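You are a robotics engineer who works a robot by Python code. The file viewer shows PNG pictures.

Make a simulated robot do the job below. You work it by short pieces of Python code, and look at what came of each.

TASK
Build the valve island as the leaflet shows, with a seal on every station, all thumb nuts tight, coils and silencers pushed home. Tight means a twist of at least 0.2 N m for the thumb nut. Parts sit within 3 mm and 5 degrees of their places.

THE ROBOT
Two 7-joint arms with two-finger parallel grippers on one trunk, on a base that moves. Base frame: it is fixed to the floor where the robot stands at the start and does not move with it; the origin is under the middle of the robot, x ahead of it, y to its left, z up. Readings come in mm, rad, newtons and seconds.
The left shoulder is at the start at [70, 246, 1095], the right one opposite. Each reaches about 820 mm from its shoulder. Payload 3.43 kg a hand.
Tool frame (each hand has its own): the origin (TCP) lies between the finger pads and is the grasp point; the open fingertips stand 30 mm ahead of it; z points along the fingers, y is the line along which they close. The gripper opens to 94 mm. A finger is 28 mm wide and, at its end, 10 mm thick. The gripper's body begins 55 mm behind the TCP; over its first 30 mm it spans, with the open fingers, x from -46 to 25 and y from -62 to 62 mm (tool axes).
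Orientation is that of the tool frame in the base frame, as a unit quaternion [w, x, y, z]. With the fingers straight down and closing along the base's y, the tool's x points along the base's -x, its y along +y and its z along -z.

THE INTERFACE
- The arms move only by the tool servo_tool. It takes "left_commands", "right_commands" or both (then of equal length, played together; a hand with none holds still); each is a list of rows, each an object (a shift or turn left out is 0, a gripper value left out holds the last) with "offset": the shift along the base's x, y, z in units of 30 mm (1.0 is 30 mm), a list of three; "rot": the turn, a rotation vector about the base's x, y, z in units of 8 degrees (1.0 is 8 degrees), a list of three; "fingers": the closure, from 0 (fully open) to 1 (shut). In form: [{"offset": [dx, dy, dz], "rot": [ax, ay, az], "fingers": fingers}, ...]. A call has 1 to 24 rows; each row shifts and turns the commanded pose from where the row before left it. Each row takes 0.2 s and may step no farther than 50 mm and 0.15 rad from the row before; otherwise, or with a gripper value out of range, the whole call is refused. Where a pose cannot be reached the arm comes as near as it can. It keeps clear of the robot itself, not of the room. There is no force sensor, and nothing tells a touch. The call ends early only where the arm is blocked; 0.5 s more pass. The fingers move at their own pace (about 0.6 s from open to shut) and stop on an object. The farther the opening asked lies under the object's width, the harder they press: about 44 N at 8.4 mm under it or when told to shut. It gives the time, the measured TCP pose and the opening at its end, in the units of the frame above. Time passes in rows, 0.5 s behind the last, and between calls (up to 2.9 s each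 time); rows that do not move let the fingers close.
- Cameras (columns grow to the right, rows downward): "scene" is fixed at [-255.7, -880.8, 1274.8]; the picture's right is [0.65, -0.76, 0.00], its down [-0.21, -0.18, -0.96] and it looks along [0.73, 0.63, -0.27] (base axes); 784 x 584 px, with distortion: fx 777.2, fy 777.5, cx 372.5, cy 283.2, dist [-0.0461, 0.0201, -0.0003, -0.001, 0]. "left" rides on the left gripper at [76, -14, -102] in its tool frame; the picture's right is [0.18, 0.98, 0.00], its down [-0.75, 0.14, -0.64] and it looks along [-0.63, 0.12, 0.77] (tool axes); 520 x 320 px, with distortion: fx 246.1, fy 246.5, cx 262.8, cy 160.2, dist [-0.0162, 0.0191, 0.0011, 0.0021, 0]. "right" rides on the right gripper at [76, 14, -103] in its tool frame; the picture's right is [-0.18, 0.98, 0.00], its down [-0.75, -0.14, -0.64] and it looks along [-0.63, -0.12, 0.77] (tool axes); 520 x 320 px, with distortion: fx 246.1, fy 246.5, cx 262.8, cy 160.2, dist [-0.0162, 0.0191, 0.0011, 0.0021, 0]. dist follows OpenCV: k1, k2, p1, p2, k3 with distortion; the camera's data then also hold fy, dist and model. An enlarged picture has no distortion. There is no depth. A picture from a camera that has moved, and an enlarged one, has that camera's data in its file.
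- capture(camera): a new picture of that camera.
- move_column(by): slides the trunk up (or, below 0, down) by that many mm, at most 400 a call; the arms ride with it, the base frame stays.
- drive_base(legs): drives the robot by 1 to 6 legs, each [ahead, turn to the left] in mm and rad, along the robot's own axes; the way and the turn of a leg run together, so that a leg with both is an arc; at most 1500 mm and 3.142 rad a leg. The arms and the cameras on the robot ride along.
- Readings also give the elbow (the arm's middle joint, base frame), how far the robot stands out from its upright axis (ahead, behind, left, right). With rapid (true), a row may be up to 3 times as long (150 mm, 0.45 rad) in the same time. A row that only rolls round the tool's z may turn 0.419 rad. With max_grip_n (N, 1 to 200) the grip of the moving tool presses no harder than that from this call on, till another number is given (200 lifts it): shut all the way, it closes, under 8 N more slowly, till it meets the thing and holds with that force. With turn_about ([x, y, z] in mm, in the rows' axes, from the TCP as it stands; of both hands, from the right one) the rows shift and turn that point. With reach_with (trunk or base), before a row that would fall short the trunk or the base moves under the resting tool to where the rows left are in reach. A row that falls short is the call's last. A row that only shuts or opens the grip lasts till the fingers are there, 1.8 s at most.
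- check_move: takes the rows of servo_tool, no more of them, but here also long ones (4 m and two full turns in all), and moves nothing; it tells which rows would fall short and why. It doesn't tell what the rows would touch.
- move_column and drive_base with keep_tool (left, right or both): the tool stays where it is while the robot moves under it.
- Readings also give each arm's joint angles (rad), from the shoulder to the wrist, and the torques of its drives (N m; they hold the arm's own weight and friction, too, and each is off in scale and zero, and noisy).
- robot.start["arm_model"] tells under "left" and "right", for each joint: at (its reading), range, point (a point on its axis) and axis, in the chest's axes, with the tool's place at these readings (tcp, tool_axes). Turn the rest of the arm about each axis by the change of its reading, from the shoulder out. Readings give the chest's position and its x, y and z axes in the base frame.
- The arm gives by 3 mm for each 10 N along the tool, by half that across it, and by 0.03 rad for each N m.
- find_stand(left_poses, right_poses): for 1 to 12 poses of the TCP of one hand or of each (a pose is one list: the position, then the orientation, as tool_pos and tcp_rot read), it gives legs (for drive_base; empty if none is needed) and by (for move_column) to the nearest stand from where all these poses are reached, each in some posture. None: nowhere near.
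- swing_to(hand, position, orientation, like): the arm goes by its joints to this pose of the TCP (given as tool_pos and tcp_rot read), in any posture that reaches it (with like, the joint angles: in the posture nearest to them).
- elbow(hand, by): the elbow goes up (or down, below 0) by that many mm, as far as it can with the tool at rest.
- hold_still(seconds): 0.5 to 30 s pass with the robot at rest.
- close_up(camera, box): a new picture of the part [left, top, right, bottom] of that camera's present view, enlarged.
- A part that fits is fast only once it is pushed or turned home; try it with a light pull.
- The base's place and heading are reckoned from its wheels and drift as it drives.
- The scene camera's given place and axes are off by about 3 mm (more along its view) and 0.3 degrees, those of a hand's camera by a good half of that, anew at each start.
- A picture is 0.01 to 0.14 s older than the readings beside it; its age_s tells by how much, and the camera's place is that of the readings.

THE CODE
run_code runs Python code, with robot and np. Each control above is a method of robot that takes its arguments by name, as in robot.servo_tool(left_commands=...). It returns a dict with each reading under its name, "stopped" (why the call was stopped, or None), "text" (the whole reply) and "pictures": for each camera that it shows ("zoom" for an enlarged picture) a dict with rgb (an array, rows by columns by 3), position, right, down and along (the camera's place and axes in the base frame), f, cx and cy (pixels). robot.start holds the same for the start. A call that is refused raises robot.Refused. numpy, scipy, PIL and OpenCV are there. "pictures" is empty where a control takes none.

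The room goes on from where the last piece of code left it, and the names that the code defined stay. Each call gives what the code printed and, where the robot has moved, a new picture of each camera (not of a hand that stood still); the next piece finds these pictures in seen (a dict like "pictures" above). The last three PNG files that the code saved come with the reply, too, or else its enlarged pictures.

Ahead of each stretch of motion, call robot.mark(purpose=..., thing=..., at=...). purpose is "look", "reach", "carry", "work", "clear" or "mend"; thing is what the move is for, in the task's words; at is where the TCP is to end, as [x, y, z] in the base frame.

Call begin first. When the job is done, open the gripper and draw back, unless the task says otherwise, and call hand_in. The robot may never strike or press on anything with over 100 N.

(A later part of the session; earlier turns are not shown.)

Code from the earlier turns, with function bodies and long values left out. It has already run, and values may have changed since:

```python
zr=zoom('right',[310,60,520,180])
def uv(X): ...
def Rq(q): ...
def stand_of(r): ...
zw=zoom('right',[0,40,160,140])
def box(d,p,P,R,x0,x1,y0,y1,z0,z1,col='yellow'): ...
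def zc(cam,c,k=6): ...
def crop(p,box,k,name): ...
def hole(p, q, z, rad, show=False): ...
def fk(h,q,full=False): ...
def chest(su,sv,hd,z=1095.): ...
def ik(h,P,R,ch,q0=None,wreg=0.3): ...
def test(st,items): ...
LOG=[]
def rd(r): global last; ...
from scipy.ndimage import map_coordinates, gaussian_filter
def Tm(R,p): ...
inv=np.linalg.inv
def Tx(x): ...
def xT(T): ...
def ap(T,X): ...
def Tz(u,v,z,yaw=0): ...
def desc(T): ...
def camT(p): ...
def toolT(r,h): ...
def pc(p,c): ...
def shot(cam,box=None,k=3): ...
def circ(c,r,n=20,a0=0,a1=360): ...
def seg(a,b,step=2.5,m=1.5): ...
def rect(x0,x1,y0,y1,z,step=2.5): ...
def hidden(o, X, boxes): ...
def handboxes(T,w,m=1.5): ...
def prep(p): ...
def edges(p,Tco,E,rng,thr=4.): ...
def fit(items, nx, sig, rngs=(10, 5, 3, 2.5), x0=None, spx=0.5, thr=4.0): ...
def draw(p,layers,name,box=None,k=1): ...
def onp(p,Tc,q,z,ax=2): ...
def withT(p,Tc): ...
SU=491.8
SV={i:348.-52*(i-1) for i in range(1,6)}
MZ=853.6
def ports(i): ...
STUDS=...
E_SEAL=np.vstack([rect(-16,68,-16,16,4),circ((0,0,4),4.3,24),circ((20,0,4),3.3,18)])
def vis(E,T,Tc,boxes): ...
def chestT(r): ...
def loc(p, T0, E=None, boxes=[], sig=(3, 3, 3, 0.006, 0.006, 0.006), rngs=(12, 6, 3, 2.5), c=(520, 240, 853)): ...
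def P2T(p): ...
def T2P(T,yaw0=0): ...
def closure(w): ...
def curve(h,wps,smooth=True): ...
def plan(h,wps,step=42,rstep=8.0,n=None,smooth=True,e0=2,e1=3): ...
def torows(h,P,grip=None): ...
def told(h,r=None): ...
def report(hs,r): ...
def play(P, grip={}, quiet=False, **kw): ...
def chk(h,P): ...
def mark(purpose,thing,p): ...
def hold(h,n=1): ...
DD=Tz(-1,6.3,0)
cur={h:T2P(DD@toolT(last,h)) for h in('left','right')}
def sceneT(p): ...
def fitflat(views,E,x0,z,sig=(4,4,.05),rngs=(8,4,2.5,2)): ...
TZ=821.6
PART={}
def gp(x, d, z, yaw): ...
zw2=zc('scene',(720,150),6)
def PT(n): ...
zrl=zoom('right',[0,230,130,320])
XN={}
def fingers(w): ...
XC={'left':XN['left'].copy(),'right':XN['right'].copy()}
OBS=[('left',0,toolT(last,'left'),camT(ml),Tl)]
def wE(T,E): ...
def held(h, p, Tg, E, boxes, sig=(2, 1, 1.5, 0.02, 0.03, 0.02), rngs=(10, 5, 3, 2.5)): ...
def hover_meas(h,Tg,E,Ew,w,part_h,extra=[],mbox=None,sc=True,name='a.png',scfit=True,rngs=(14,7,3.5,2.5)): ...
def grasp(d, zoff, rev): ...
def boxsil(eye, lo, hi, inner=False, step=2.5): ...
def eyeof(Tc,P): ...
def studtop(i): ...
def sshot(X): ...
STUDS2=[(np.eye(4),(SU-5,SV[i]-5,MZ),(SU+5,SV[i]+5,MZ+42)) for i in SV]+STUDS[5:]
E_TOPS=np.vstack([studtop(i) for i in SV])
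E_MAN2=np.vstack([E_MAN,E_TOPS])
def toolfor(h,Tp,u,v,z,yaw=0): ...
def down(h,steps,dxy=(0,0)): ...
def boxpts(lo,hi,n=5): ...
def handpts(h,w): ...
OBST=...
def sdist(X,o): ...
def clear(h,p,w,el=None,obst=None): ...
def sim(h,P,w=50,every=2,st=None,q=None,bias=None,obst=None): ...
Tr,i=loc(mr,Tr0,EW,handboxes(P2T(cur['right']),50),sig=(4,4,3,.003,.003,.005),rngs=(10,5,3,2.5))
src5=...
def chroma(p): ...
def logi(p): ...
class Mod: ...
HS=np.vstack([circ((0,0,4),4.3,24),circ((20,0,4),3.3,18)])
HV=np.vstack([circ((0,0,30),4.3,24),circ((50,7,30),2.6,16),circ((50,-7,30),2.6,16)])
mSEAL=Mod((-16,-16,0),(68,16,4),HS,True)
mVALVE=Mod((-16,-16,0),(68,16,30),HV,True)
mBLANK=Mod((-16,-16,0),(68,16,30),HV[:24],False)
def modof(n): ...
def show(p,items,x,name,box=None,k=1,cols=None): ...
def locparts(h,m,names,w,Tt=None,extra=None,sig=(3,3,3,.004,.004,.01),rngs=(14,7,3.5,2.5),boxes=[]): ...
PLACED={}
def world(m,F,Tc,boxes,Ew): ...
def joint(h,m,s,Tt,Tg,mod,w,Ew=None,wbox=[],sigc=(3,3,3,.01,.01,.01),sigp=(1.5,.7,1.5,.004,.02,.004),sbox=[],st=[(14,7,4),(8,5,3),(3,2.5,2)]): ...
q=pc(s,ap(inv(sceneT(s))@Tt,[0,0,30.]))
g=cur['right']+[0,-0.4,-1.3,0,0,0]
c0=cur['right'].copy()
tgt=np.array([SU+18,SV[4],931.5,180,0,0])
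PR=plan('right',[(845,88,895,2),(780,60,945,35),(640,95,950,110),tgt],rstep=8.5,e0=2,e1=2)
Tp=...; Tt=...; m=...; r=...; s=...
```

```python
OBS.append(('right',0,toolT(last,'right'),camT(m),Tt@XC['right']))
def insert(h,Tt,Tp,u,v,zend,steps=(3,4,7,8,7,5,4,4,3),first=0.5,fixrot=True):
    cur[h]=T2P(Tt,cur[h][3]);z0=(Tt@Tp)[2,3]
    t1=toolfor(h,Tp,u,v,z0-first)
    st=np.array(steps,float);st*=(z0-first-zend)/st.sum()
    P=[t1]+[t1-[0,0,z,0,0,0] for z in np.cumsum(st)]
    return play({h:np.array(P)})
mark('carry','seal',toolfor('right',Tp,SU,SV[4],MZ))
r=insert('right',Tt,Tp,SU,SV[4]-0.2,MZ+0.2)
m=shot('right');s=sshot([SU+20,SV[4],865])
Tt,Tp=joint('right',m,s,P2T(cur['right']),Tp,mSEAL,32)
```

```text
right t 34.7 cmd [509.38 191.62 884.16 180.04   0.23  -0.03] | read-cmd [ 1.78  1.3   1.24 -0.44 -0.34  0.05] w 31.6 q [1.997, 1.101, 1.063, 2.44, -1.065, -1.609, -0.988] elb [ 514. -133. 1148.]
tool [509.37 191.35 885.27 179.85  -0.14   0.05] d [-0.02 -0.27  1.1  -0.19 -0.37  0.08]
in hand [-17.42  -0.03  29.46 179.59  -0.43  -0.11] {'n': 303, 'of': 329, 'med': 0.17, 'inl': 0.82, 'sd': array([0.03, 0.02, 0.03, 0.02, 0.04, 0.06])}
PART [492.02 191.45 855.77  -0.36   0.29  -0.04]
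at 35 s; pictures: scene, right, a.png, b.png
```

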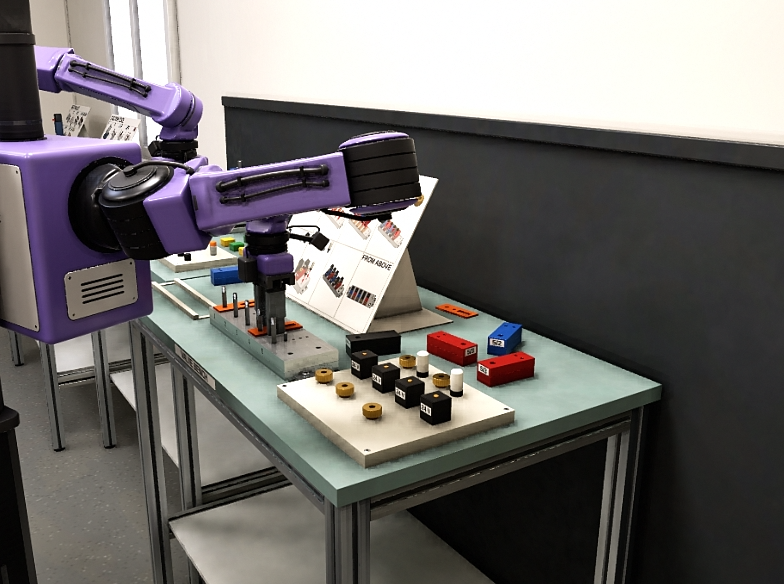

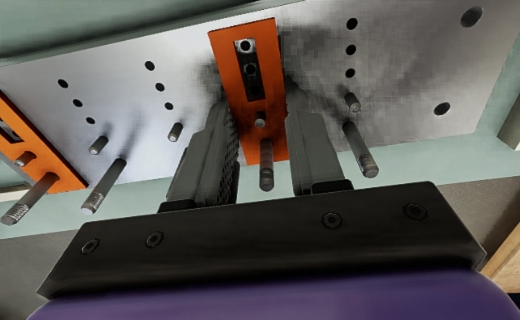

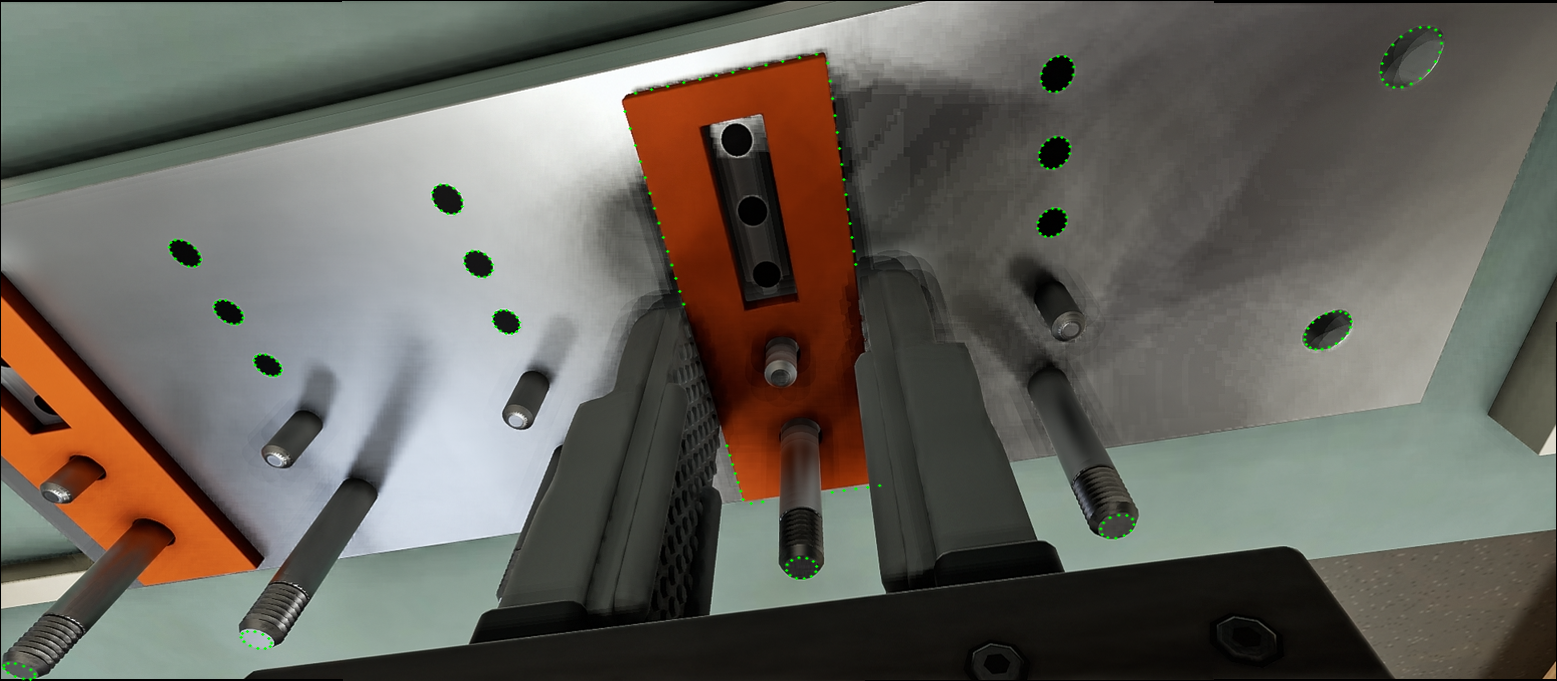

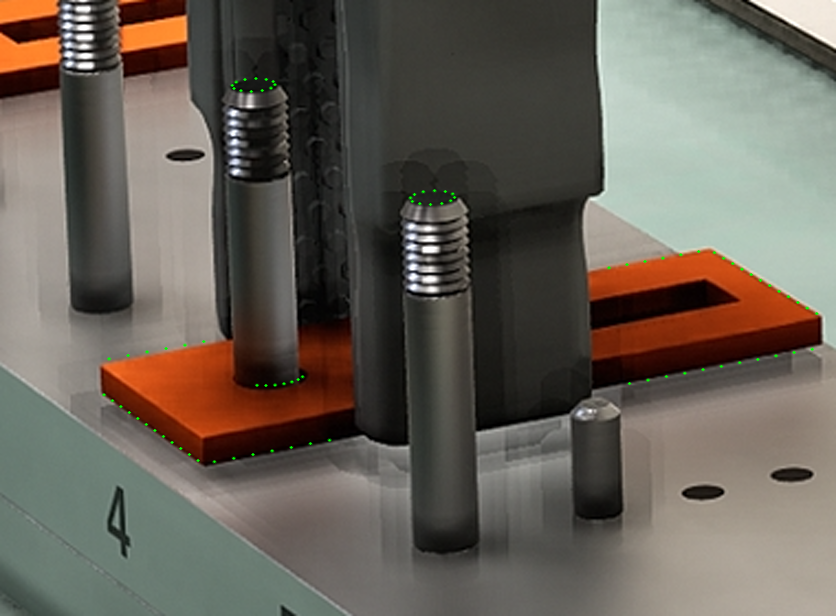

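```python
OBS.append(('right',0,toolT(last,'right'),camT(m),Tt@XC['right']))
C=DD@chestT(last);print(desc(C))
def leanpose(x,dc,yaw,lean,gap=0.4):
    # lower fingertip corner dc behind the stud hole
    T=P2T([0,0,0,yaw,lean,0]);corner=ap(T,[14*np.sign(lean),0,30.])
    p=ap(Tz(x[0],x[1],TZ+gap,x[2]),[dc,0,0])-corner;return np.r_[p,yaw,lean,0]
qA=[1.869,0.71,0.792,1.045,-0.649,-1.429,0.993]
for hd in (21.7,27,32):
  for dc,lean in((26,25),(26,30),(26,35),(40,20),(40,25),(40,30),(52,20),(52,25)):
    p=leanpose(PART['B'],dc,PART['B'][2]+180,lean);print(hd,dc,lean,end=' ')
    sim('right',[p],46,st=(C[0,3],C[1,3],hd),q=np.array(qA)-[0,0,0,0,0,0,1.7])
```

```text
[ 129.52  243.92 1097.      0.      0.01   21.72]
21.7 26 25 0 [894. 193. 855.  98.  25.   0.] [ 1.5   0.36  1.16  0.2  -0.2  -1.69 -1.06] 0.1 elb [ 573.   73. 1064.] [(2.4, 'wrist', 'wall'), (2.5, 'body', 'wall'), (5.4, 'fore', 'wall'), (7.2, 'fore', 'leaf')]
21.7 26 30 0 [894. 190. 855.  98.  30.   0.] [ 1.49  0.38  1.17  0.19 -0.12 -1.7  -1.1 ] 1.1 elb [ 573.   66. 1060.] [(0.0, 'wrist', 'wall'), (1.2, 'body', 'wall'), (3.0, 'fore', 'wall'), (8.6, 'fingers', 'foot')]
21.7 26 35 0 [895. 187. 855.  98.  35.   0.] [ 1.47  0.41  1.15  0.19  0.01 -1.7  -1.15] 2.7 elb [ 573.   59. 1056.] [(-2.2, 'wrist', 'wall'), (-0.0, 'body', 'wall'), (0.8, 'fore', 'wall'), (9.2, 'fingers', 'foot')]
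21.7 40 20 0 [895. 182. 855.  98.  20.   0.] [ 1.54  0.39  1.1   0.28 -0.26 -1.66 -1.02] 0.0 elb [ 575.   64. 1073.] [(2.1, 'body', 'wall'), (2.9, 'wrist', 'wall'), (5.9, 'fore', 'wall'), (6.4, 'fore', 'leaf')]
21.7 40 25 0 [896. 179. 855.  98.  25.   0.] [ 1.5   0.38  1.16  0.19 -0.19 -1.7  -1.07] 0.4 elb [ 574.   68. 1064.] [(0.5, 'wrist', 'wall'), (0.7, 'body', 'wall'), (3.5, 'fore', 'wall'), (9.9, 'fingers', 'foot')]
21.7 40 30 0 [896. 176. 855.  98.  30.   0.] [ 1.49  0.4   1.15  0.19 -0.09 -1.71 -1.12] 1.7 elb [ 574.   60. 1060.] [(-1.8, 'wrist', 'wall'), (-0.6, 'body', 'wall'), (1.2, 'fore', 'wall'), (10.3, 'fingers', 'foot')]
21.7 52 20 0 [897. 170. 855.  98.  20.   0.] [ 1.53  0.4   1.11  0.26 -0.25 -1.68 -1.04] 0.0 elb [ 575.   61. 1071.] [(0.5, 'body', 'wall'), (1.3, 'wrist', 'wall'), (4.3, 'fore', 'wall'), (10.7, 'fingers', 'wall')]
21.7 52 25 0 [897. 167. 855.  98.  25.   0.] [ 1.5   0.4   1.14  0.19 -0.17 -1.71 -1.09] 0.8 elb [ 574.   62. 1064.] [(-1.1, 'wrist', 'wall'), (-0.9, 'body', 'wall'), (1.9, 'fore', 'wall'), (9.8, 'fingers', 'wall')]
27 26 25 0 [894. 193. 855.  98.  25.   0.] [ 1.65  0.7   1.02  0.69 -0.27 -1.46 -1.03] 0.0 elb [ 592.   15. 1100.] [(2.4, 'wrist', 'wall'), (2.5, 'body', 'wall'), (5.4, 'fore', 'wall'), (8.1, 'fingers', 'foot')]
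27 26 30 0 [894. 190. 855.  98.  30.   0.] [ 1.62  0.72  1.06  0.67 -0.19 -1.47 -1.09] 0.0 elb [ 591.    9. 1093.] [(0.0, 'wrist', 'wall'), (1.2, 'body', 'wall'), (3.0, 'fore', 'wall'), (8.6, 'fingers', 'foot')]
27 26 35 0 [895. 187. 855.  98.  35.   0.] [ 1.58  0.74  1.11  0.63 -0.12 -1.5  -1.14] 0.0 elb [ 590.    6. 1084.] [(-2.2, 'wrist', 'wall'), (-0.0, 'body', 'wall'), (0.8, 'fore', 'wall'), (9.2, 'fingers', 'foot')]
27 40 20 0 [895. 182. 855.  98.  20.   0.] [ 1.68  0.69  0.98  0.7  -0.32 -1.47 -0.99] 0.0 elb [ 592.   17. 1105.] [(2.1, 'body', 'wall'), (2.9, 'wrist', 'wall'), (5.9, 'fore', 'wall'), (9.5, 'fingers', 'foot')]
27 40 25 0 [896. 179. 855.  98.  25.   0.] [ 1.65  0.72  1.02  0.68 -0.26 -1.48 -1.05] 0.0 elb [ 591.   10. 1099.] [(0.5, 'wrist', 'wall'), (0.7, 'body', 'wall'), (3.5, 'fore', 'wall'), (9.9, 'fingers', 'foot')]
27 40 30 0 [896. 176. 855.  98.  30.   0.] [ 1.62  0.74  1.06  0.65 -0.18 -1.5  -1.1 ] 0.0 elb [ 590.    5. 1092.] [(-1.8, 'wrist', 'wall'), (-0.6, 'body', 'wall'), (1.2, 'fore', 'wall'), (10.3, 'fingers', 'foot')]
27 52 20 0 [897. 170. 855.  98.  20.   0.] [ 1.68  0.71  0.98  0.69 -0.32 -1.48 -1.01] 0.0 elb [ 591.   12. 1105.] [(0.5, 'body', 'wall'), (1.3, 'wrist', 'wall'), (4.3, 'fore', 'wall'), (10.7, 'fingers', 'wall')]
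27 52 25 0 [897. 167. 855.  98.  25.   0.] [ 1.65  0.73  1.02  0.67 -0.25 -1.49 -1.06] 0.0 elb [ 590.    6. 1098.] [(-1.1, 'wrist', 'wall'), (-0.9, 'body', 'wall'), (1.9, 'fore', 'wall'), (9.8, 'fingers', 'wall')]
32 26 25 0 [894. 193. 855.  98.  25.   0.] [ 1.74  0.89  0.95  0.88 -0.31 -1.39 -1.02] 0.0 elb [ 600.   -1. 1113.] [(2.4, 'wrist', 'wall'), (2.5, 'body', 'wall'), (5.4, 'fore', 'wall'), (8.1, 'fingers', 'foot')]
32 26 30 0 [894. 190. 855.  98.  30.   0.] [ 1.71  0.92  0.98  0.85 -0.23 -1.4  -1.09] 0.0 elb [ 599.   -7. 1106.] [(0.0, 'wrist', 'wall'), (1.2, 'body', 'wall'), (3.0, 'fore', 'wall'), (8.6, 'fingers', 'foot')]
32 26 35 0 [895. 187. 855.  98.  35.   0.] [ 1.67  0.94  1.02  0.82 -0.15 -1.41 -1.15] 0.0 elb [ 598.  -12. 1098.] [(-2.2, 'wrist', 'wall'), (-0.0, 'body', 'wall'), (0.8, 'fore', 'wall'), (9.2, 'fingers', 'foot')]
32 40 20 0 [895. 182. 855.  98.  20.   0.] [ 1.77  0.88  0.91  0.88 -0.38 -1.41 -0.97] 0.0 elb [ 601.    1. 1118.] [(2.1, 'body', 'wall'), (2.9, 'wrist', 'wall'), (5.9, 'fore', 'wall'), (9.5, 'fingers', 'foot')]
32 40 25 0 [896. 179. 855.  98.  25.   0.] [ 1.75  0.91  0.94  0.87 -0.3  -1.41 -1.04] 0.0 elb [ 599.   -6. 1112.] [(0.5, 'wrist', 'wall'), (0.7, 'body', 'wall'), (3.5, 'fore', 'wall'), (9.9, 'fingers', 'foot')]
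32 40 30 0 [896. 176. 855.  98.  30.   0.] [ 1.71  0.94  0.98  0.84 -0.22 -1.42 -1.11] 0.0 elb [ 598.  -12. 1105.] [(-1.8, 'wrist', 'wall'), (-0.6, 'body', 'wall'), (1.2, 'fore', 'wall'), (10.3, 'fingers', 'foot')]
32 52 20 0 [897. 170. 855.  98.  20.   0.] [ 1.78  0.9   0.91  0.88 -0.37 -1.42 -0.99] 0.0 elb [ 599.   -4. 1118.] [(0.5, 'body', 'wall'), (1.3, 'wrist', 'wall'), (4.3, 'fore', 'wall'), (10.7, 'fingers', 'wall')]
32 52 25 0 [897. 167. 855.  98.  25.   0.] [ 1.74  0.93  0.94  0.85 -0.3  -1.42 -1.06] 0.0 elb [ 598.  -10. 1111.] [(-1.1, 'wrist', 'wall'), (-0.9, 'body', 'wall'), (1.9, 'fore', 'wall'), (9.8, 'fingers', 'wall')]
at 35 s; pictures: none, as the robot has not moved
```

```python
s1=zc('scene',(185,125),6);s2=zc('scene',(285,235),6)
def handedges(h,w):
    sg=-1 if h=='left' else 1
    E=[rect(-25,25,-45,45,z,4) for z in(-55,-105)]+[circ((0,0,-190),35,40),circ((0,0,-135),32,30),rect(-46,-25,-18,18,-85,4),fingers(w)]
    return np.vstack(E)
Tlft=P2T(cur['left'])
draw(s1,[(inv(sceneT(s1))@Tlft,handedges('left',48),(255,255,0))],'a.png',k=1.3)
draw(s2,[(inv(sceneT(s2))@Tt,handedges('right',32),(255,255,0))],'b.png',k=1.3)
for u in (930,940,950,960): print(u,onp(zw2,sceneT(zw2),(400,365),u,0)[2],onp(zrl,Tr,(60,182),u,0)[2])
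Tr00,i=loc(zr,camT(zr)@inv(XN['right'])@XC['right'],boxes=handboxes(toolT(robot.start,'right'),94),sig=(1,1,1,.004,.004,.004),rngs=(4,3,2))
print([onp(zw,Tr00,q,0) for q in [(0,97),(468,150)]],[onp(zw,Tr00,q,950,0)[2] for q in [(472,177),(474,187)]])
```

```text
930 1153.6957870765461 1157.1585223094871
940 1152.3632877898474 1153.409929791782
950 1151.0307885031484 1149.6613372740765
960 1149.6982892164497 1145.912744756371
[array([  938.25, -1301.95,     0.  ]), array([ 937.18, -600.67,    0.  ])] [np.float64(65.27744200181587), np.float64(96.66983569292483)]
at 35 s; pictures: a.png, b.png
```

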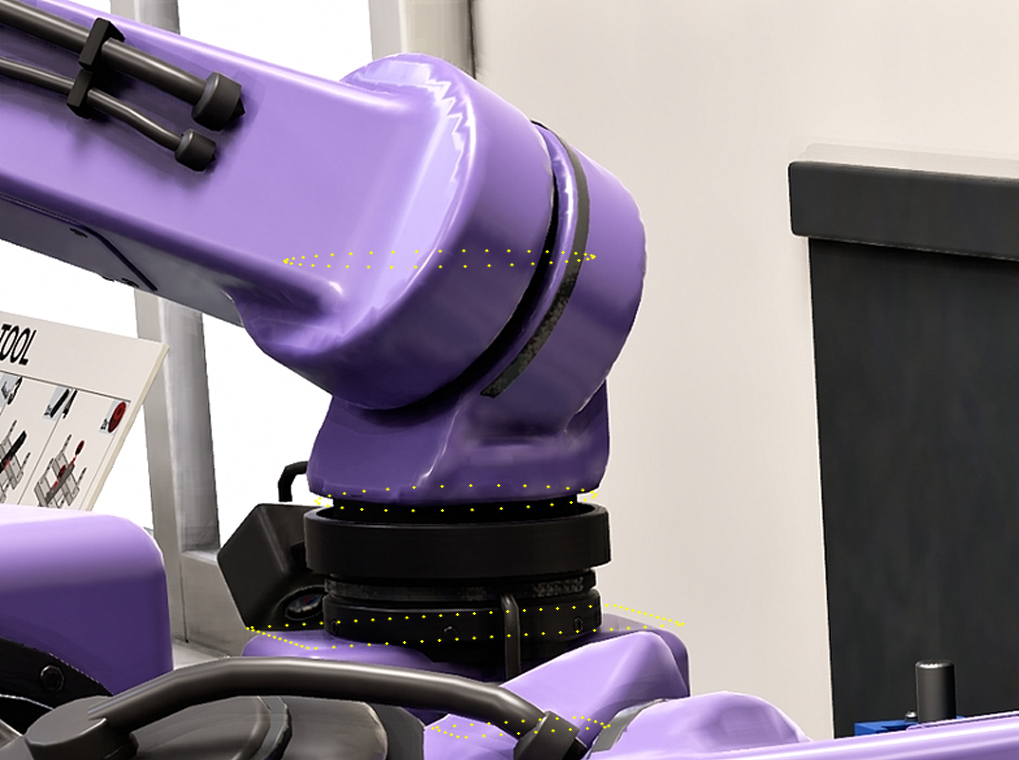

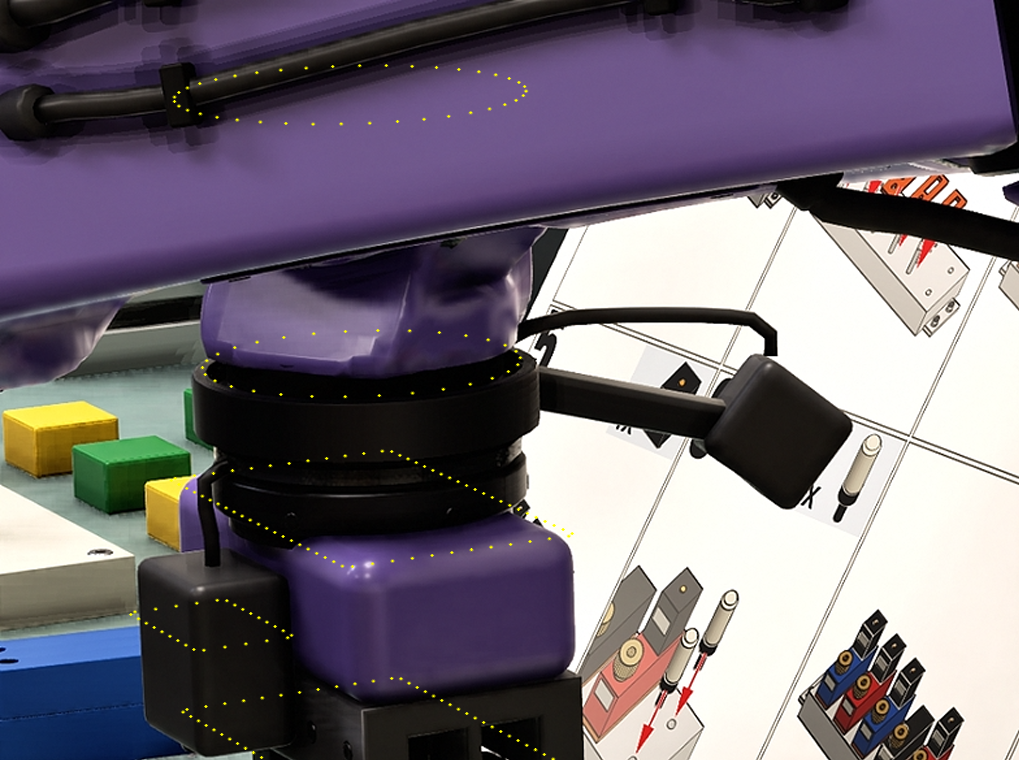

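```python
cur['right']=T2P(Tt,180)
c=cur['right']+[0,0.3,-1.5,0,0,0]
r=play({'right':np.array([c])},quiet=True)
mark('clear','seal',c+[0,0,60,0,0,0])
r=play({'right':hold('right')},grip={'right':{0:46}},quiet=True)
r=play({'right':np.array([c+[0,0,15,0,0,0],c+[0,0,40,0,0,0],c+[0,0,60,0,0,0]])})
PLACED['s4']=(mSEAL,Tz(SU,SV[4],MZ))
def drive(legs,**kw):
    T0={h:P2T(cur[h]) for h in cur};C0=DD@chestT(last)
    r=rd(robot.drive_base(legs=legs,**kw));C1=DD@chestT(r)
    d=desc(C1@inv(C0));D=Tz(*(C1[:3,3]*[1,1,0]),np.degrees(np.arctan2(C1[1,0],C1[0,0])))@inv(Tz(*(C0[:3,3]*[1,1,0]),np.degrees(np.arctan2(C0[1,0],C0[0,0]))))
    turn=np.degrees(sum(l[1] for l in legs))
    for h in cur: cur[h]=T2P(D@T0[h],cur[h][3]+turn)
    print('base',desc(C1),r['stopped']);report(cur,r);return r
mark('reach','seal behind the leaflet',[889,185,855])
r=drive([[0,0.157]])
```

```text
right t 37.0 cmd [509.37 191.65 943.77 179.85  -0.14   0.05] | read-cmd [ 1.3   1.85 -0.47 -0.24  0.03 -0.04] w 46.2 q [2.166, 1.112, 1.114, 2.438, -0.815, -1.726, -0.974] elb [ 500. -139. 1172.]
base [ 129.28  244.36 1097.     -0.03    0.01   30.68] None
left t 38.4 cmd [ 428.76  530.53 1010.    -81.04   -0.      0.  ] | read-cmd [-0.19  0.84 -3.1  -0.33 -0.31  0.19] w 48.4 q [2.417, 0.572, 1.005, 2.033, -0.506, -1.522, -0.351] elb [ 153.  699. 1280.]
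right t 38.4 cmd [512.54 251.83 943.77 188.8   -0.14   0.05] | read-cmd [ 2.7   2.17 -0.07 -0.09  0.01 -0.27] w 46.2 q [2.166, 1.107, 1.112, 2.436, -0.812, -1.728, -0.974] elb [ 556.  -79. 1176.]
at 38 s; pictures: scene, right, left
```

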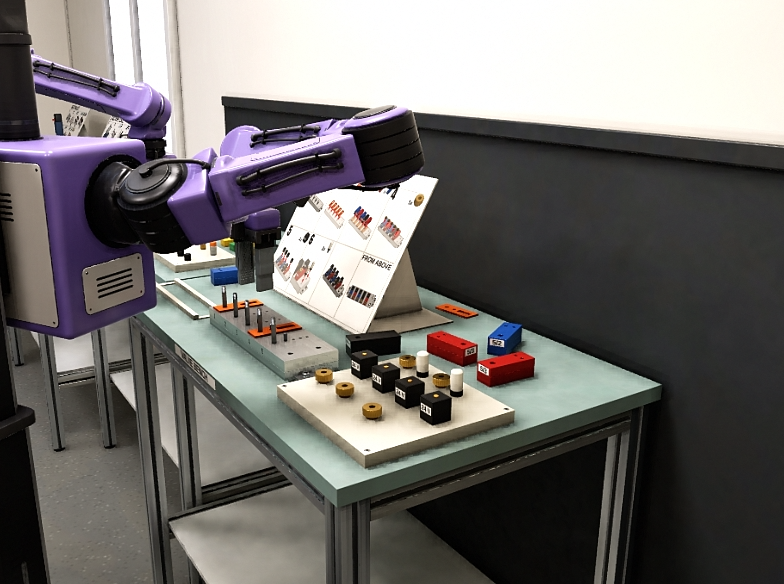

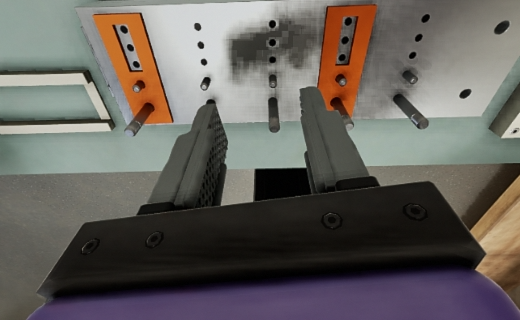

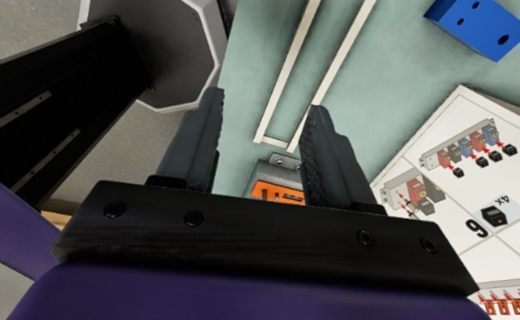

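```python
def locman(h,w,m=None,Ew=None,rngs=(18,9,4,2.5),sig=(4,4,3,.006,.006,.01),setcur=True):
    m=shot(h) if m is None else m;Tt=P2T(cur[h]);X=XC[h];F=lambda x: inv(Tt@Tx(x)@X)
    hb=handboxes(Tt,w,2.5);items=world(m,F,Tt@X,hb,E_MAN2 if Ew is None else Ew)
    x,i=fit(items,6,np.array(sig),rngs);T=Tt@Tx(x);i['sd']=i['sd'][:3]
    show(m,items,x,'a.png');print('tool',T2P(T,cur[h][3]),'d',T2P(T,cur[h][3])-cur[h],'told-true',told(h)-T2P(T,cur[h][3]),i)
    if setcur: cur[h]=T2P(T,cur[h][3])
    return T
Tt=locman('right',46)
OBST['wall']=(np.eye(4),(952,-2000,0),(1100,2000,2000));OBST['rail']=(np.eye(4),(938,-2000,1148),(1100,2000,1183))
s4=open('lib4.py').read().replace("(wr[None],43)","(wr[None],49)").replace("(-25,-45,-105),(25,45,-55)","(-25,-47,-105),(25,47,-55)")
s4='\n'.join(l for l in s4.split('\n') if not l.startswith('OBST='));exec(s4)
def partobst(names): return {n:(PT(n),(-16,-16,0),(68,16,4 if len(n)==1 else 30)) for n in names}
PART['blank']=np.array([620.7,98.7,-17.])
OB2=dict(OBST,**partobst(['red1','red2','blueR','blank']),tray=(np.eye(4),(440,-235,800),(685,15,879)),man=(np.eye(4),(470,60,800),(565,376,854)),studs=(np.eye(4),(486,135,800),(498,353,898)))
def leanpose(x,dc,yaw,lean,gap=0.4,side=0,lat=0):
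    T=P2T([0,0,0,yaw,lean,side]);corner=ap(T,[14*np.sign(lean),0,30.])
    p=ap(Tz(x[0],x[1],TZ+gap,x[2]),[dc,lat,0])-corner;return np.r_[p,yaw,lean,side]
for sd in(1,-1): print(sd,ap(P2T(leanpose(PART['B'],33,94.6,21,side=sd,lat=-5)),[0,0,-190.]))
```

```text
tool [511.86 252.54 944.2  188.99  -0.19  -0.22] d [-0.67  0.71  0.44  0.18 -0.05 -0.28] told-true [ 3.38  1.45 -0.5  -0.27  0.06  0.  ] {'n': 198, 'of': 202, 'med': 0.26, 'inl': 0.9, 'sd': array([0.1 , 0.06, 0.06])}
1 [ 891.37  119.54 1032.37]
-1 [ 899.02  120.16 1032.37]
at 38 s; pictures: a.png
```

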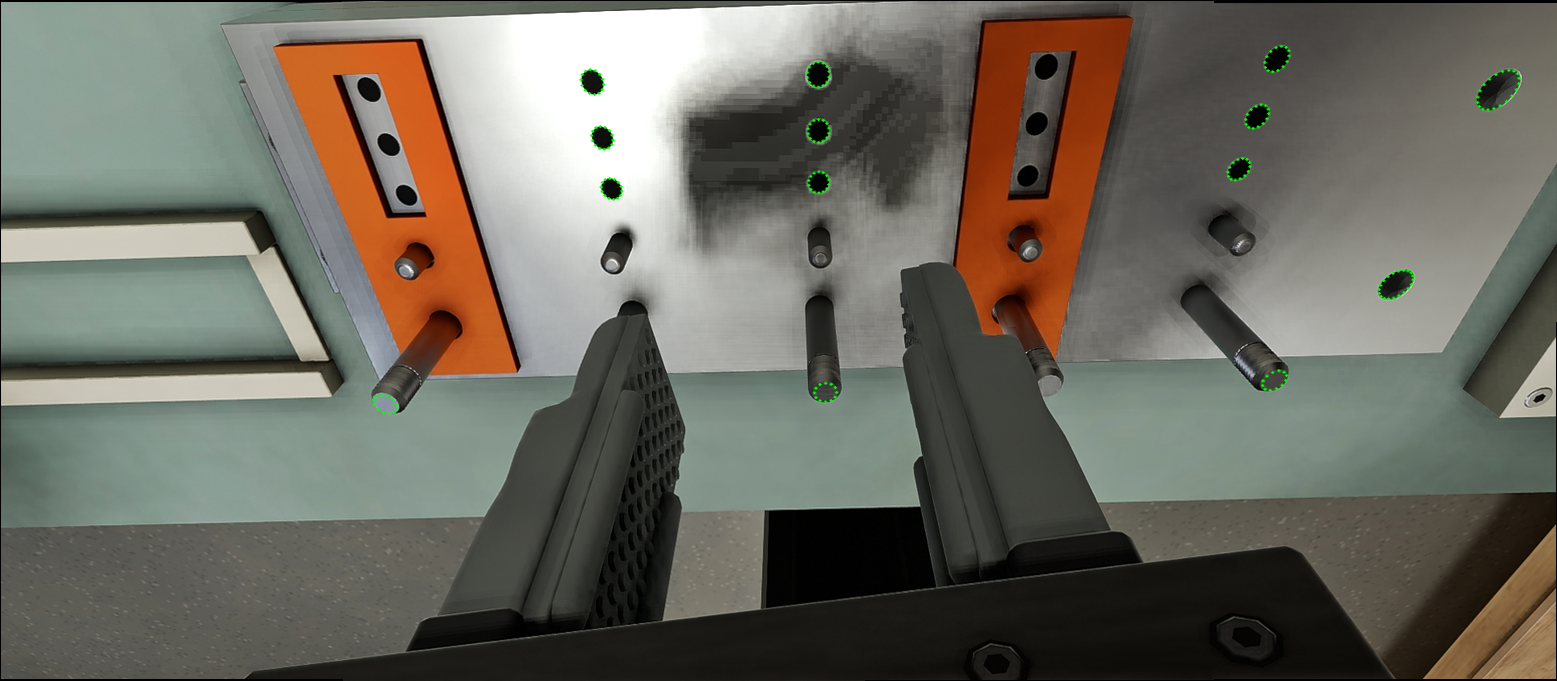

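```python
gB=leanpose(PART['B'],33,94.6,22,gap=0.8,side=1,lat=-5);print(gB)
hB=gB+[-5,-12,20,0,0,0]
PR=plan('right',[(600,150,950,165,4,0),(720,70,940,130,12,0),(845,85,900,102,20,1),hB]);print(len(PR))
q=sim('right',PR,46,1,obst=OB2);sim('right',[gB],46,1,q=q,obst=OB2);chk('right',np.vstack([PR,gB]))
```

```text
[889.26 187.1  855.46  94.6   22.     1.  ]
16
0 [524. 236. 946. 186.   0.  -0.] [ 2.19  1.2   1.09  2.45 -0.79 -1.78 -0.97] 0.0 elb [ 546.  -97. 1162.] [(19.5, 'fingers', 'studs')]
1 [548. 205. 948. 179.   1.  -0.] [ 2.21  1.35  1.06  2.43 -0.76 -1.89 -0.95] 0.0 elb [ 524. -130. 1138.] []
2 [575. 174. 950. 172.   3.  -0.] [ 2.22  1.48  1.06  2.37 -0.73 -1.99 -0.93] 0.0 elb [ 504. -152. 1117.] []
3 [602. 148. 950. 164.   4.   0.] [ 2.23  1.56  1.06  2.3  -0.71 -2.06 -0.9 ] 0.0 elb [ 489. -165. 1103.] []
4 [628. 125. 949. 157.   6.   0.] [ 2.22  1.61  1.06  2.21 -0.69 -2.1  -0.87] 0.0 elb [ 480. -172. 1094.] []
5 [652. 102. 948. 149.   7.   0.] [ 2.22  1.65  1.06  2.11 -0.68 -2.12 -0.84] 0.0 elb [ 473. -176. 1088.] [(36.1, 'fingers', 'leaf')]
6 [677.  84. 945. 142.   9.   0.] [ 2.22  1.65  1.05  2.01 -0.68 -2.11 -0.83] 0.0 elb [ 472. -177. 1087.] [(36.3, 'fingers', 'leaf')]
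7 [703.  72. 942. 135.  11.   0.] [ 2.21  1.63  1.04  1.89 -0.68 -2.06 -0.82] 0.0 elb [ 477. -173. 1091.] [(37.9, 'fingers', 'leaf')]
8 [732.  70. 938. 127.  13.   0.] [ 2.19  1.56  1.02  1.76 -0.68 -1.98 -0.82] 0.0 elb [ 489. -165. 1100.] [(38.8, 'body', 'leaf')]
9 [763.  72. 930. 120.  15.   0.] [ 2.15  1.49  1.    1.62 -0.68 -1.86 -0.84] 0.0 elb [ 504. -153. 1111.] []
10 [796.  75. 920. 112.  17.   1.] [ 2.09  1.4   0.99  1.48 -0.65 -1.74 -0.87] 0.0 elb [ 520. -137. 1120.] [(38.3, 'fingers', 'red1')]
11 [830.  81. 907. 105.  19.   1.] [ 2.01  1.3   0.98  1.32 -0.61 -1.61 -0.9 ] 0.0 elb [ 539. -116. 1125.] []
12 [860. 100. 892.  99.  21.   1.] [ 1.91  1.18  0.99  1.16 -0.55 -1.51 -0.91] 0.0 elb [ 559.  -87. 1126.] [(35.3, 'wrist', 'wall'), (37.4, 'body', 'wall')]
13 [876. 137. 883.  96.  22.   1.] [ 1.84  1.07  1.    1.08 -0.52 -1.44 -0.89] 0.0 elb [ 575.  -59. 1125.] [(23.4, 'wrist', 'wall'), (25.0, 'body', 'wall'), (28.7, 'fingers', 'foot'), (32.4, 'fore', 'wall')]
14 [882. 162. 878.  95.  22.   1.] [ 1.81  1.    1.01  1.04 -0.5  -1.4  -0.87] 0.0 elb [ 584.  -41. 1124.] [(18.3, 'wrist', 'wall'), (19.3, 'fingers', 'foot'), (19.7, 'body', 'wall'), (27.3, 'fore', 'wall')]
15 [884. 175. 875.  95.  22.   1.] [ 1.79  0.97  1.02  1.02 -0.5  -1.39 -0.86] 0.0 elb [ 587.  -31. 1123.] [(16.3, 'wrist', 'wall'), (16.9, 'fingers', 'foot'), (17.7, 'body', 'wall'), (25.3, 'fore', 'wall')]
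0 [889. 187. 855.  95.  22.   1.] [ 1.73  0.91  1.02  0.95 -0.48 -1.35 -0.9 ] 0.0 elb [ 593.  -15. 1114.] [(4.5, 'fingers', 'foot'), (11.3, 'wrist', 'wall'), (12.7, 'body', 'wall'), (20.3, 'fore', 'wall')]
right 17 every row is in reach
at 38 s; pictures: scene
```

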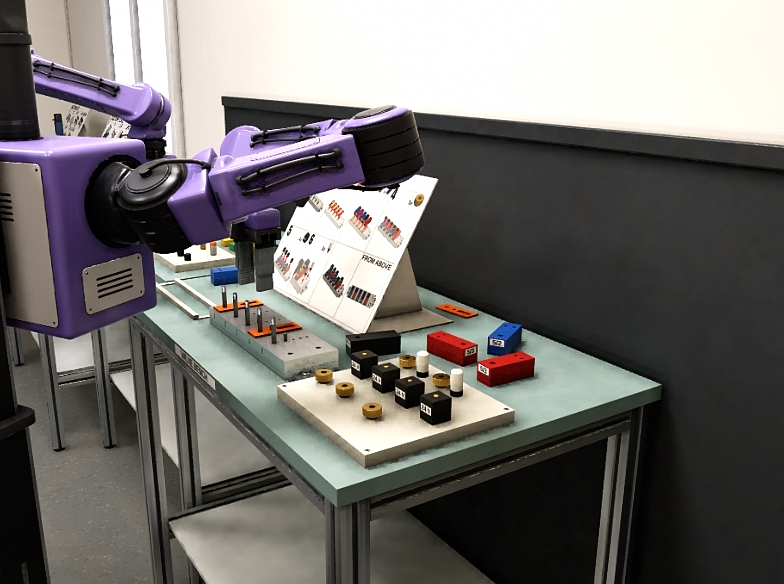

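```python
mark('reach','seal behind the leaflet',gB)
r=play({'right':PR})
m=shot('right');s=sshot([890,190,850])
Tt=locparts('right',m,['B'],46,sig=(3,3,2,.003,.003,.005))
q=pc(s,ap(inv(sceneT(s))@Tt,[0,0,30.]))
draw(s,[(inv(sceneT(s))@Tt,fingers(46),(255,255,0)),(inv(sceneT(s))@PT('B'),E_SEAL,(0,255,0))],'b.png',box=(q[0]-160,q[1]-110,q[0]+160,q[1]+120),k=3)
```

```text
right t 42.2 cmd [884.26 175.1  875.46  94.6   22.     1.  ] | read-cmd [ 2.01  0.43 -0.76 -0.39  0.07 -0.29] w 46.2 q [1.868, 0.934, 0.881, 1.009, -0.41, -1.36, -0.894] elb [ 589.  -27. 1131.]
tool [882.9  174.95 877.21  94.47  22.08   0.95] d [-1.37 -0.14  1.75 -0.13  0.08 -0.05] {'n': 129, 'of': 129, 'med': 0.24, 'inl': 0.97, 'sd': array([0.05, 0.13, 0.14])}
at 42 s; pictures: scene, right, a.png, b.png
```

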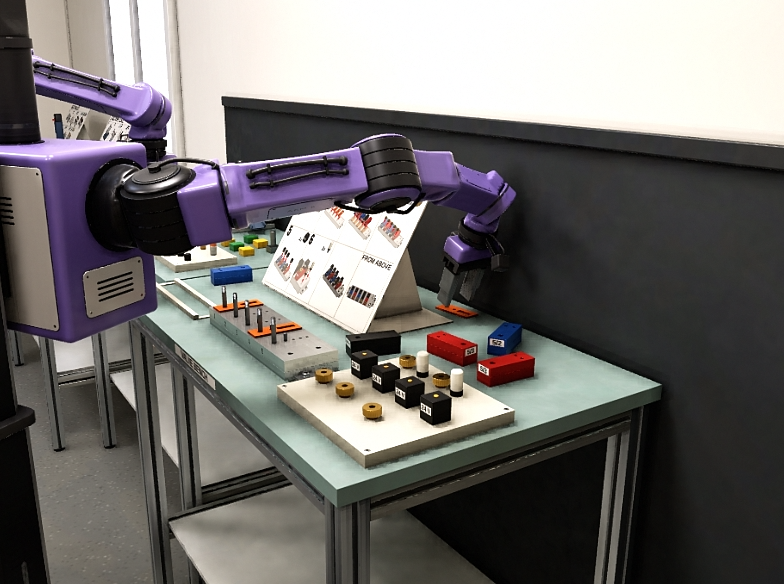

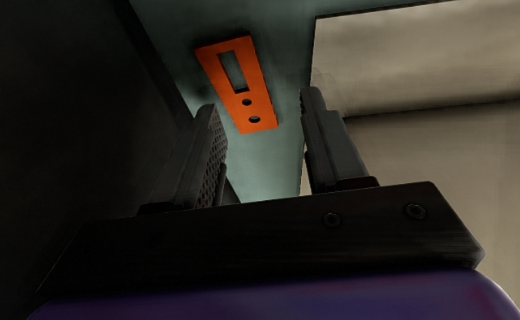

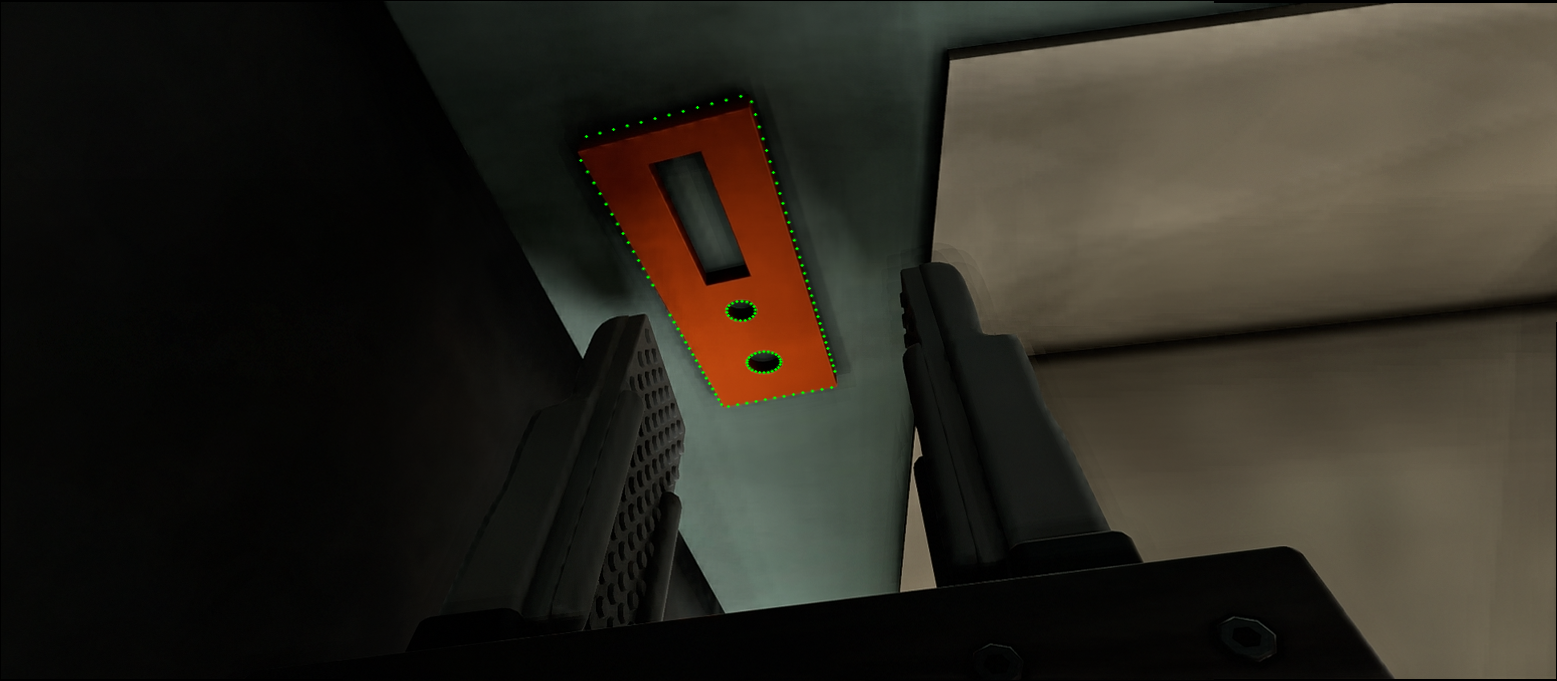

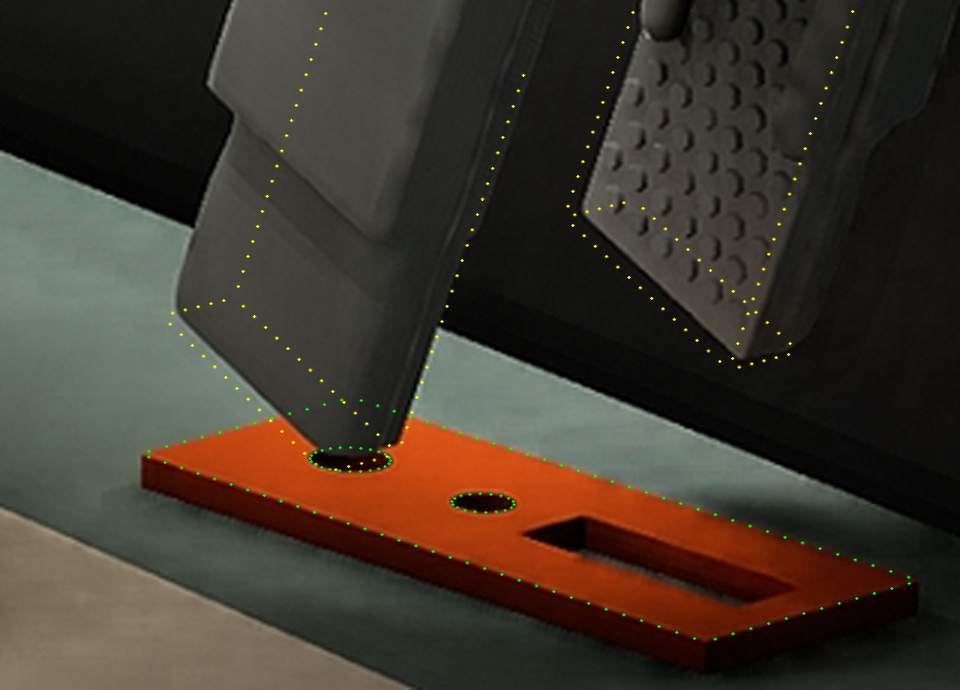

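```python
cur['right']=T2P(Tt,95)
gB=leanpose(PART['B'],33,94.6,22,gap=0.3,side=1,lat=-4.7)
r=play({'right':np.array([gB+[-1,-4,13,0,0,0],gB+[0,0,6,0,0,0],gB+[0,0,2,0,0,0],gB])})
m=shot('right',[150,0,350,170]);s=sshot([890,190,840])
Tt=locparts('right',m,['B'],46,sig=(3,3,2,.003,.003,.005))
print('corners',[ap(inv(PT('B'))@Tt,[14,y,30.]) for y in(-23,23)],[l['right_joint torques'] for l in LOG[-2:]])
q=pc(s,ap(inv(sceneT(s))@Tt,[0,0,30.]))
draw(s,[(inv(sceneT(s))@Tt,fingers(46),(255,255,0)),(inv(sceneT(s))@PT('B'),E_SEAL,(0,255,0))],'b.png',box=(q[0]-160,q[1]-110,q[0]+160,q[1]+90),k=3)
```

```text
right t 43.4 cmd [889.56 187.14 854.96  94.6   22.     1.  ] | read-cmd [ 4.41  1.52 -1.06 -0.38  0.16 -0.22] w 46.6 q [1.785, 0.869, 0.897, 0.922, -0.374, -1.326, -0.942] elb [ 597.   -6. 1119.]
tool [890.32 187.81 854.51  94.55  22.3    0.9 ] d [ 0.76  0.67 -0.45 -0.05  0.3  -0.1 ] {'n': 129, 'of': 129, 'med': 0.26, 'inl': 0.95, 'sd': array([0.03, 0.07, 0.09])}
corners [array([33.63, 19.06,  0.18]), array([ 30.88, -26.85,  -0.49])] [[17.99, -3.36, 7.82, -3.59, 0.2, 0.48, -0.02], [16.45, -2.44, 6.35, -3.88, 0.12, 0.36, -0.07]]
at 43 s; pictures: scene, right, a.png, b.png
```

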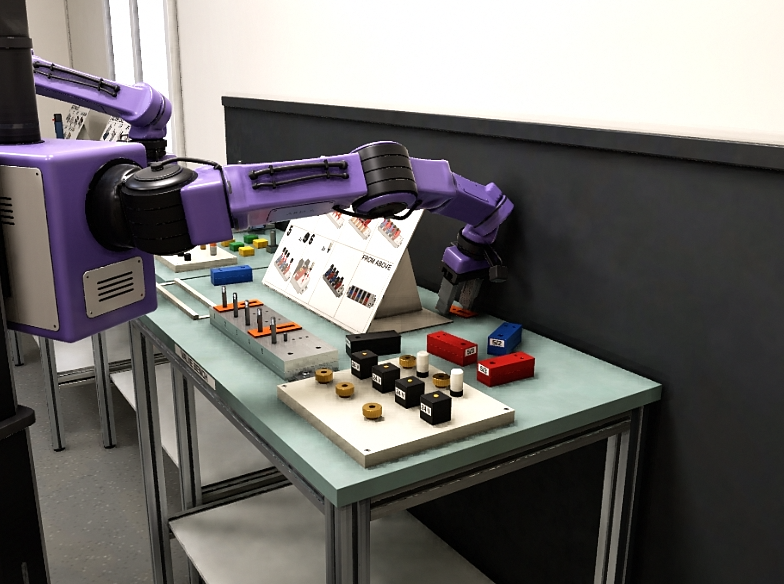

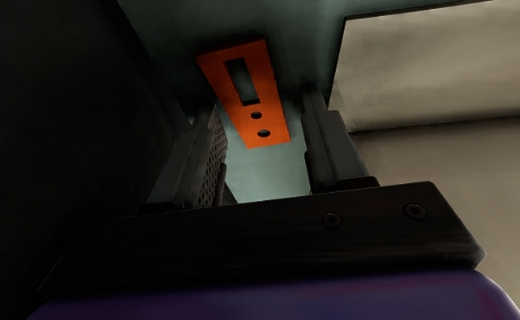

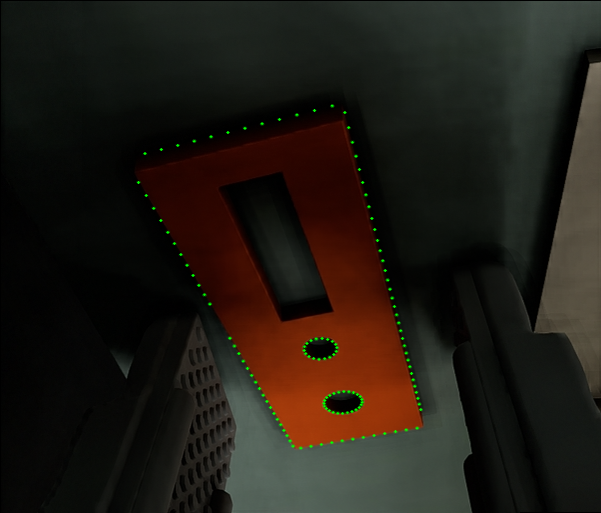

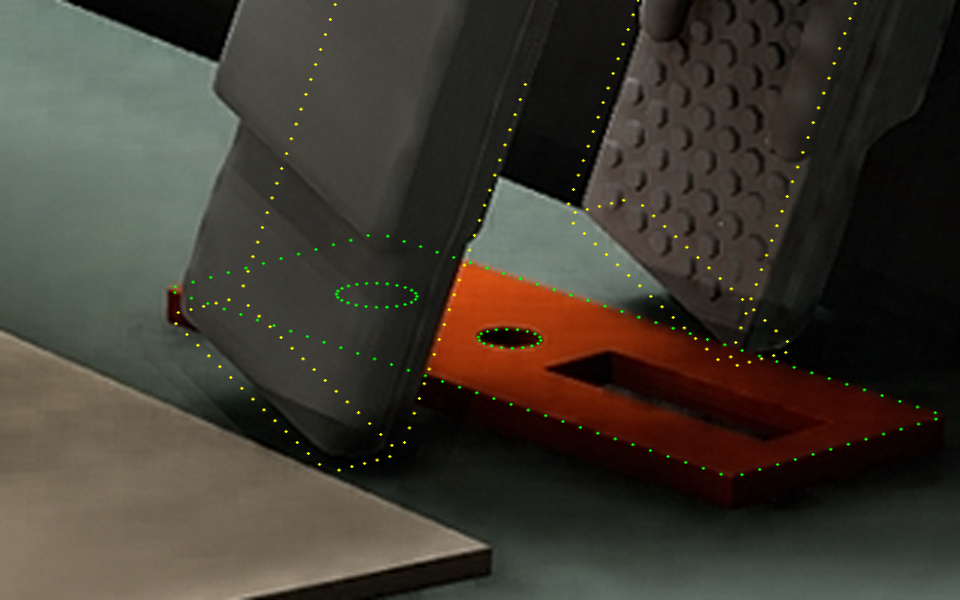

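```python
cur['right']=T2P(Tt,95)
r=play({'right':hold('right')},grip={'right':{0:0}})
m=shot('right',[150,0,350,170]);s=sshot([890,190,840])
def inhand(h,m,Tg,mod,w,s=None,Tt=None,sig=(3,3,1,.01,.01,.06),rngs=(20,10,5,3,2.5)):
    X=XC[h];x=np.zeros(6)
    for rg in (rngs[:3],rngs[3:]):
        P=Tg@Tx(x);items=mod.items(m,lambda x: inv(X)@Tg@Tx(x),X,P,handboxes(np.eye(4),w,1.))
        x,i=fit(items,6,np.array(sig),rg,x0=x)
    show(m,items,x,'a.png',k=1.5);Tp=Tg@Tx(x);i['sd']=i['sd'][:3];print('in hand',desc(Tp),i);return Tp
Tp=inhand('right',m,inv(Tt)@PT('B')@Tz(0,-3.9,0,-1.5),mSEAL,32)
print('world',desc(Tt@Tp))
```

```text
right t 43.9 cmd [890.32 187.81 854.51  94.55  22.3    0.9 ] | read-cmd [ 3.39  0.66 -0.71 -0.33 -0.14 -0.12] w 31.1 q [1.784, 0.869, 0.897, 0.92, -0.372, -1.328, -0.942] elb [ 597.   -6. 1119.]
in hand [-16.41   0.71  41.55 177.77  22.97  -1.81] {'n': 102, 'of': 102, 'med': 0.24, 'inl': 0.95, 'sd': array([0.08, 0.03, 0.06])}
world [887.81 218.66 822.29  -0.71  -0.71 -84.13]
at 44 s; pictures: scene, right, a.png
```

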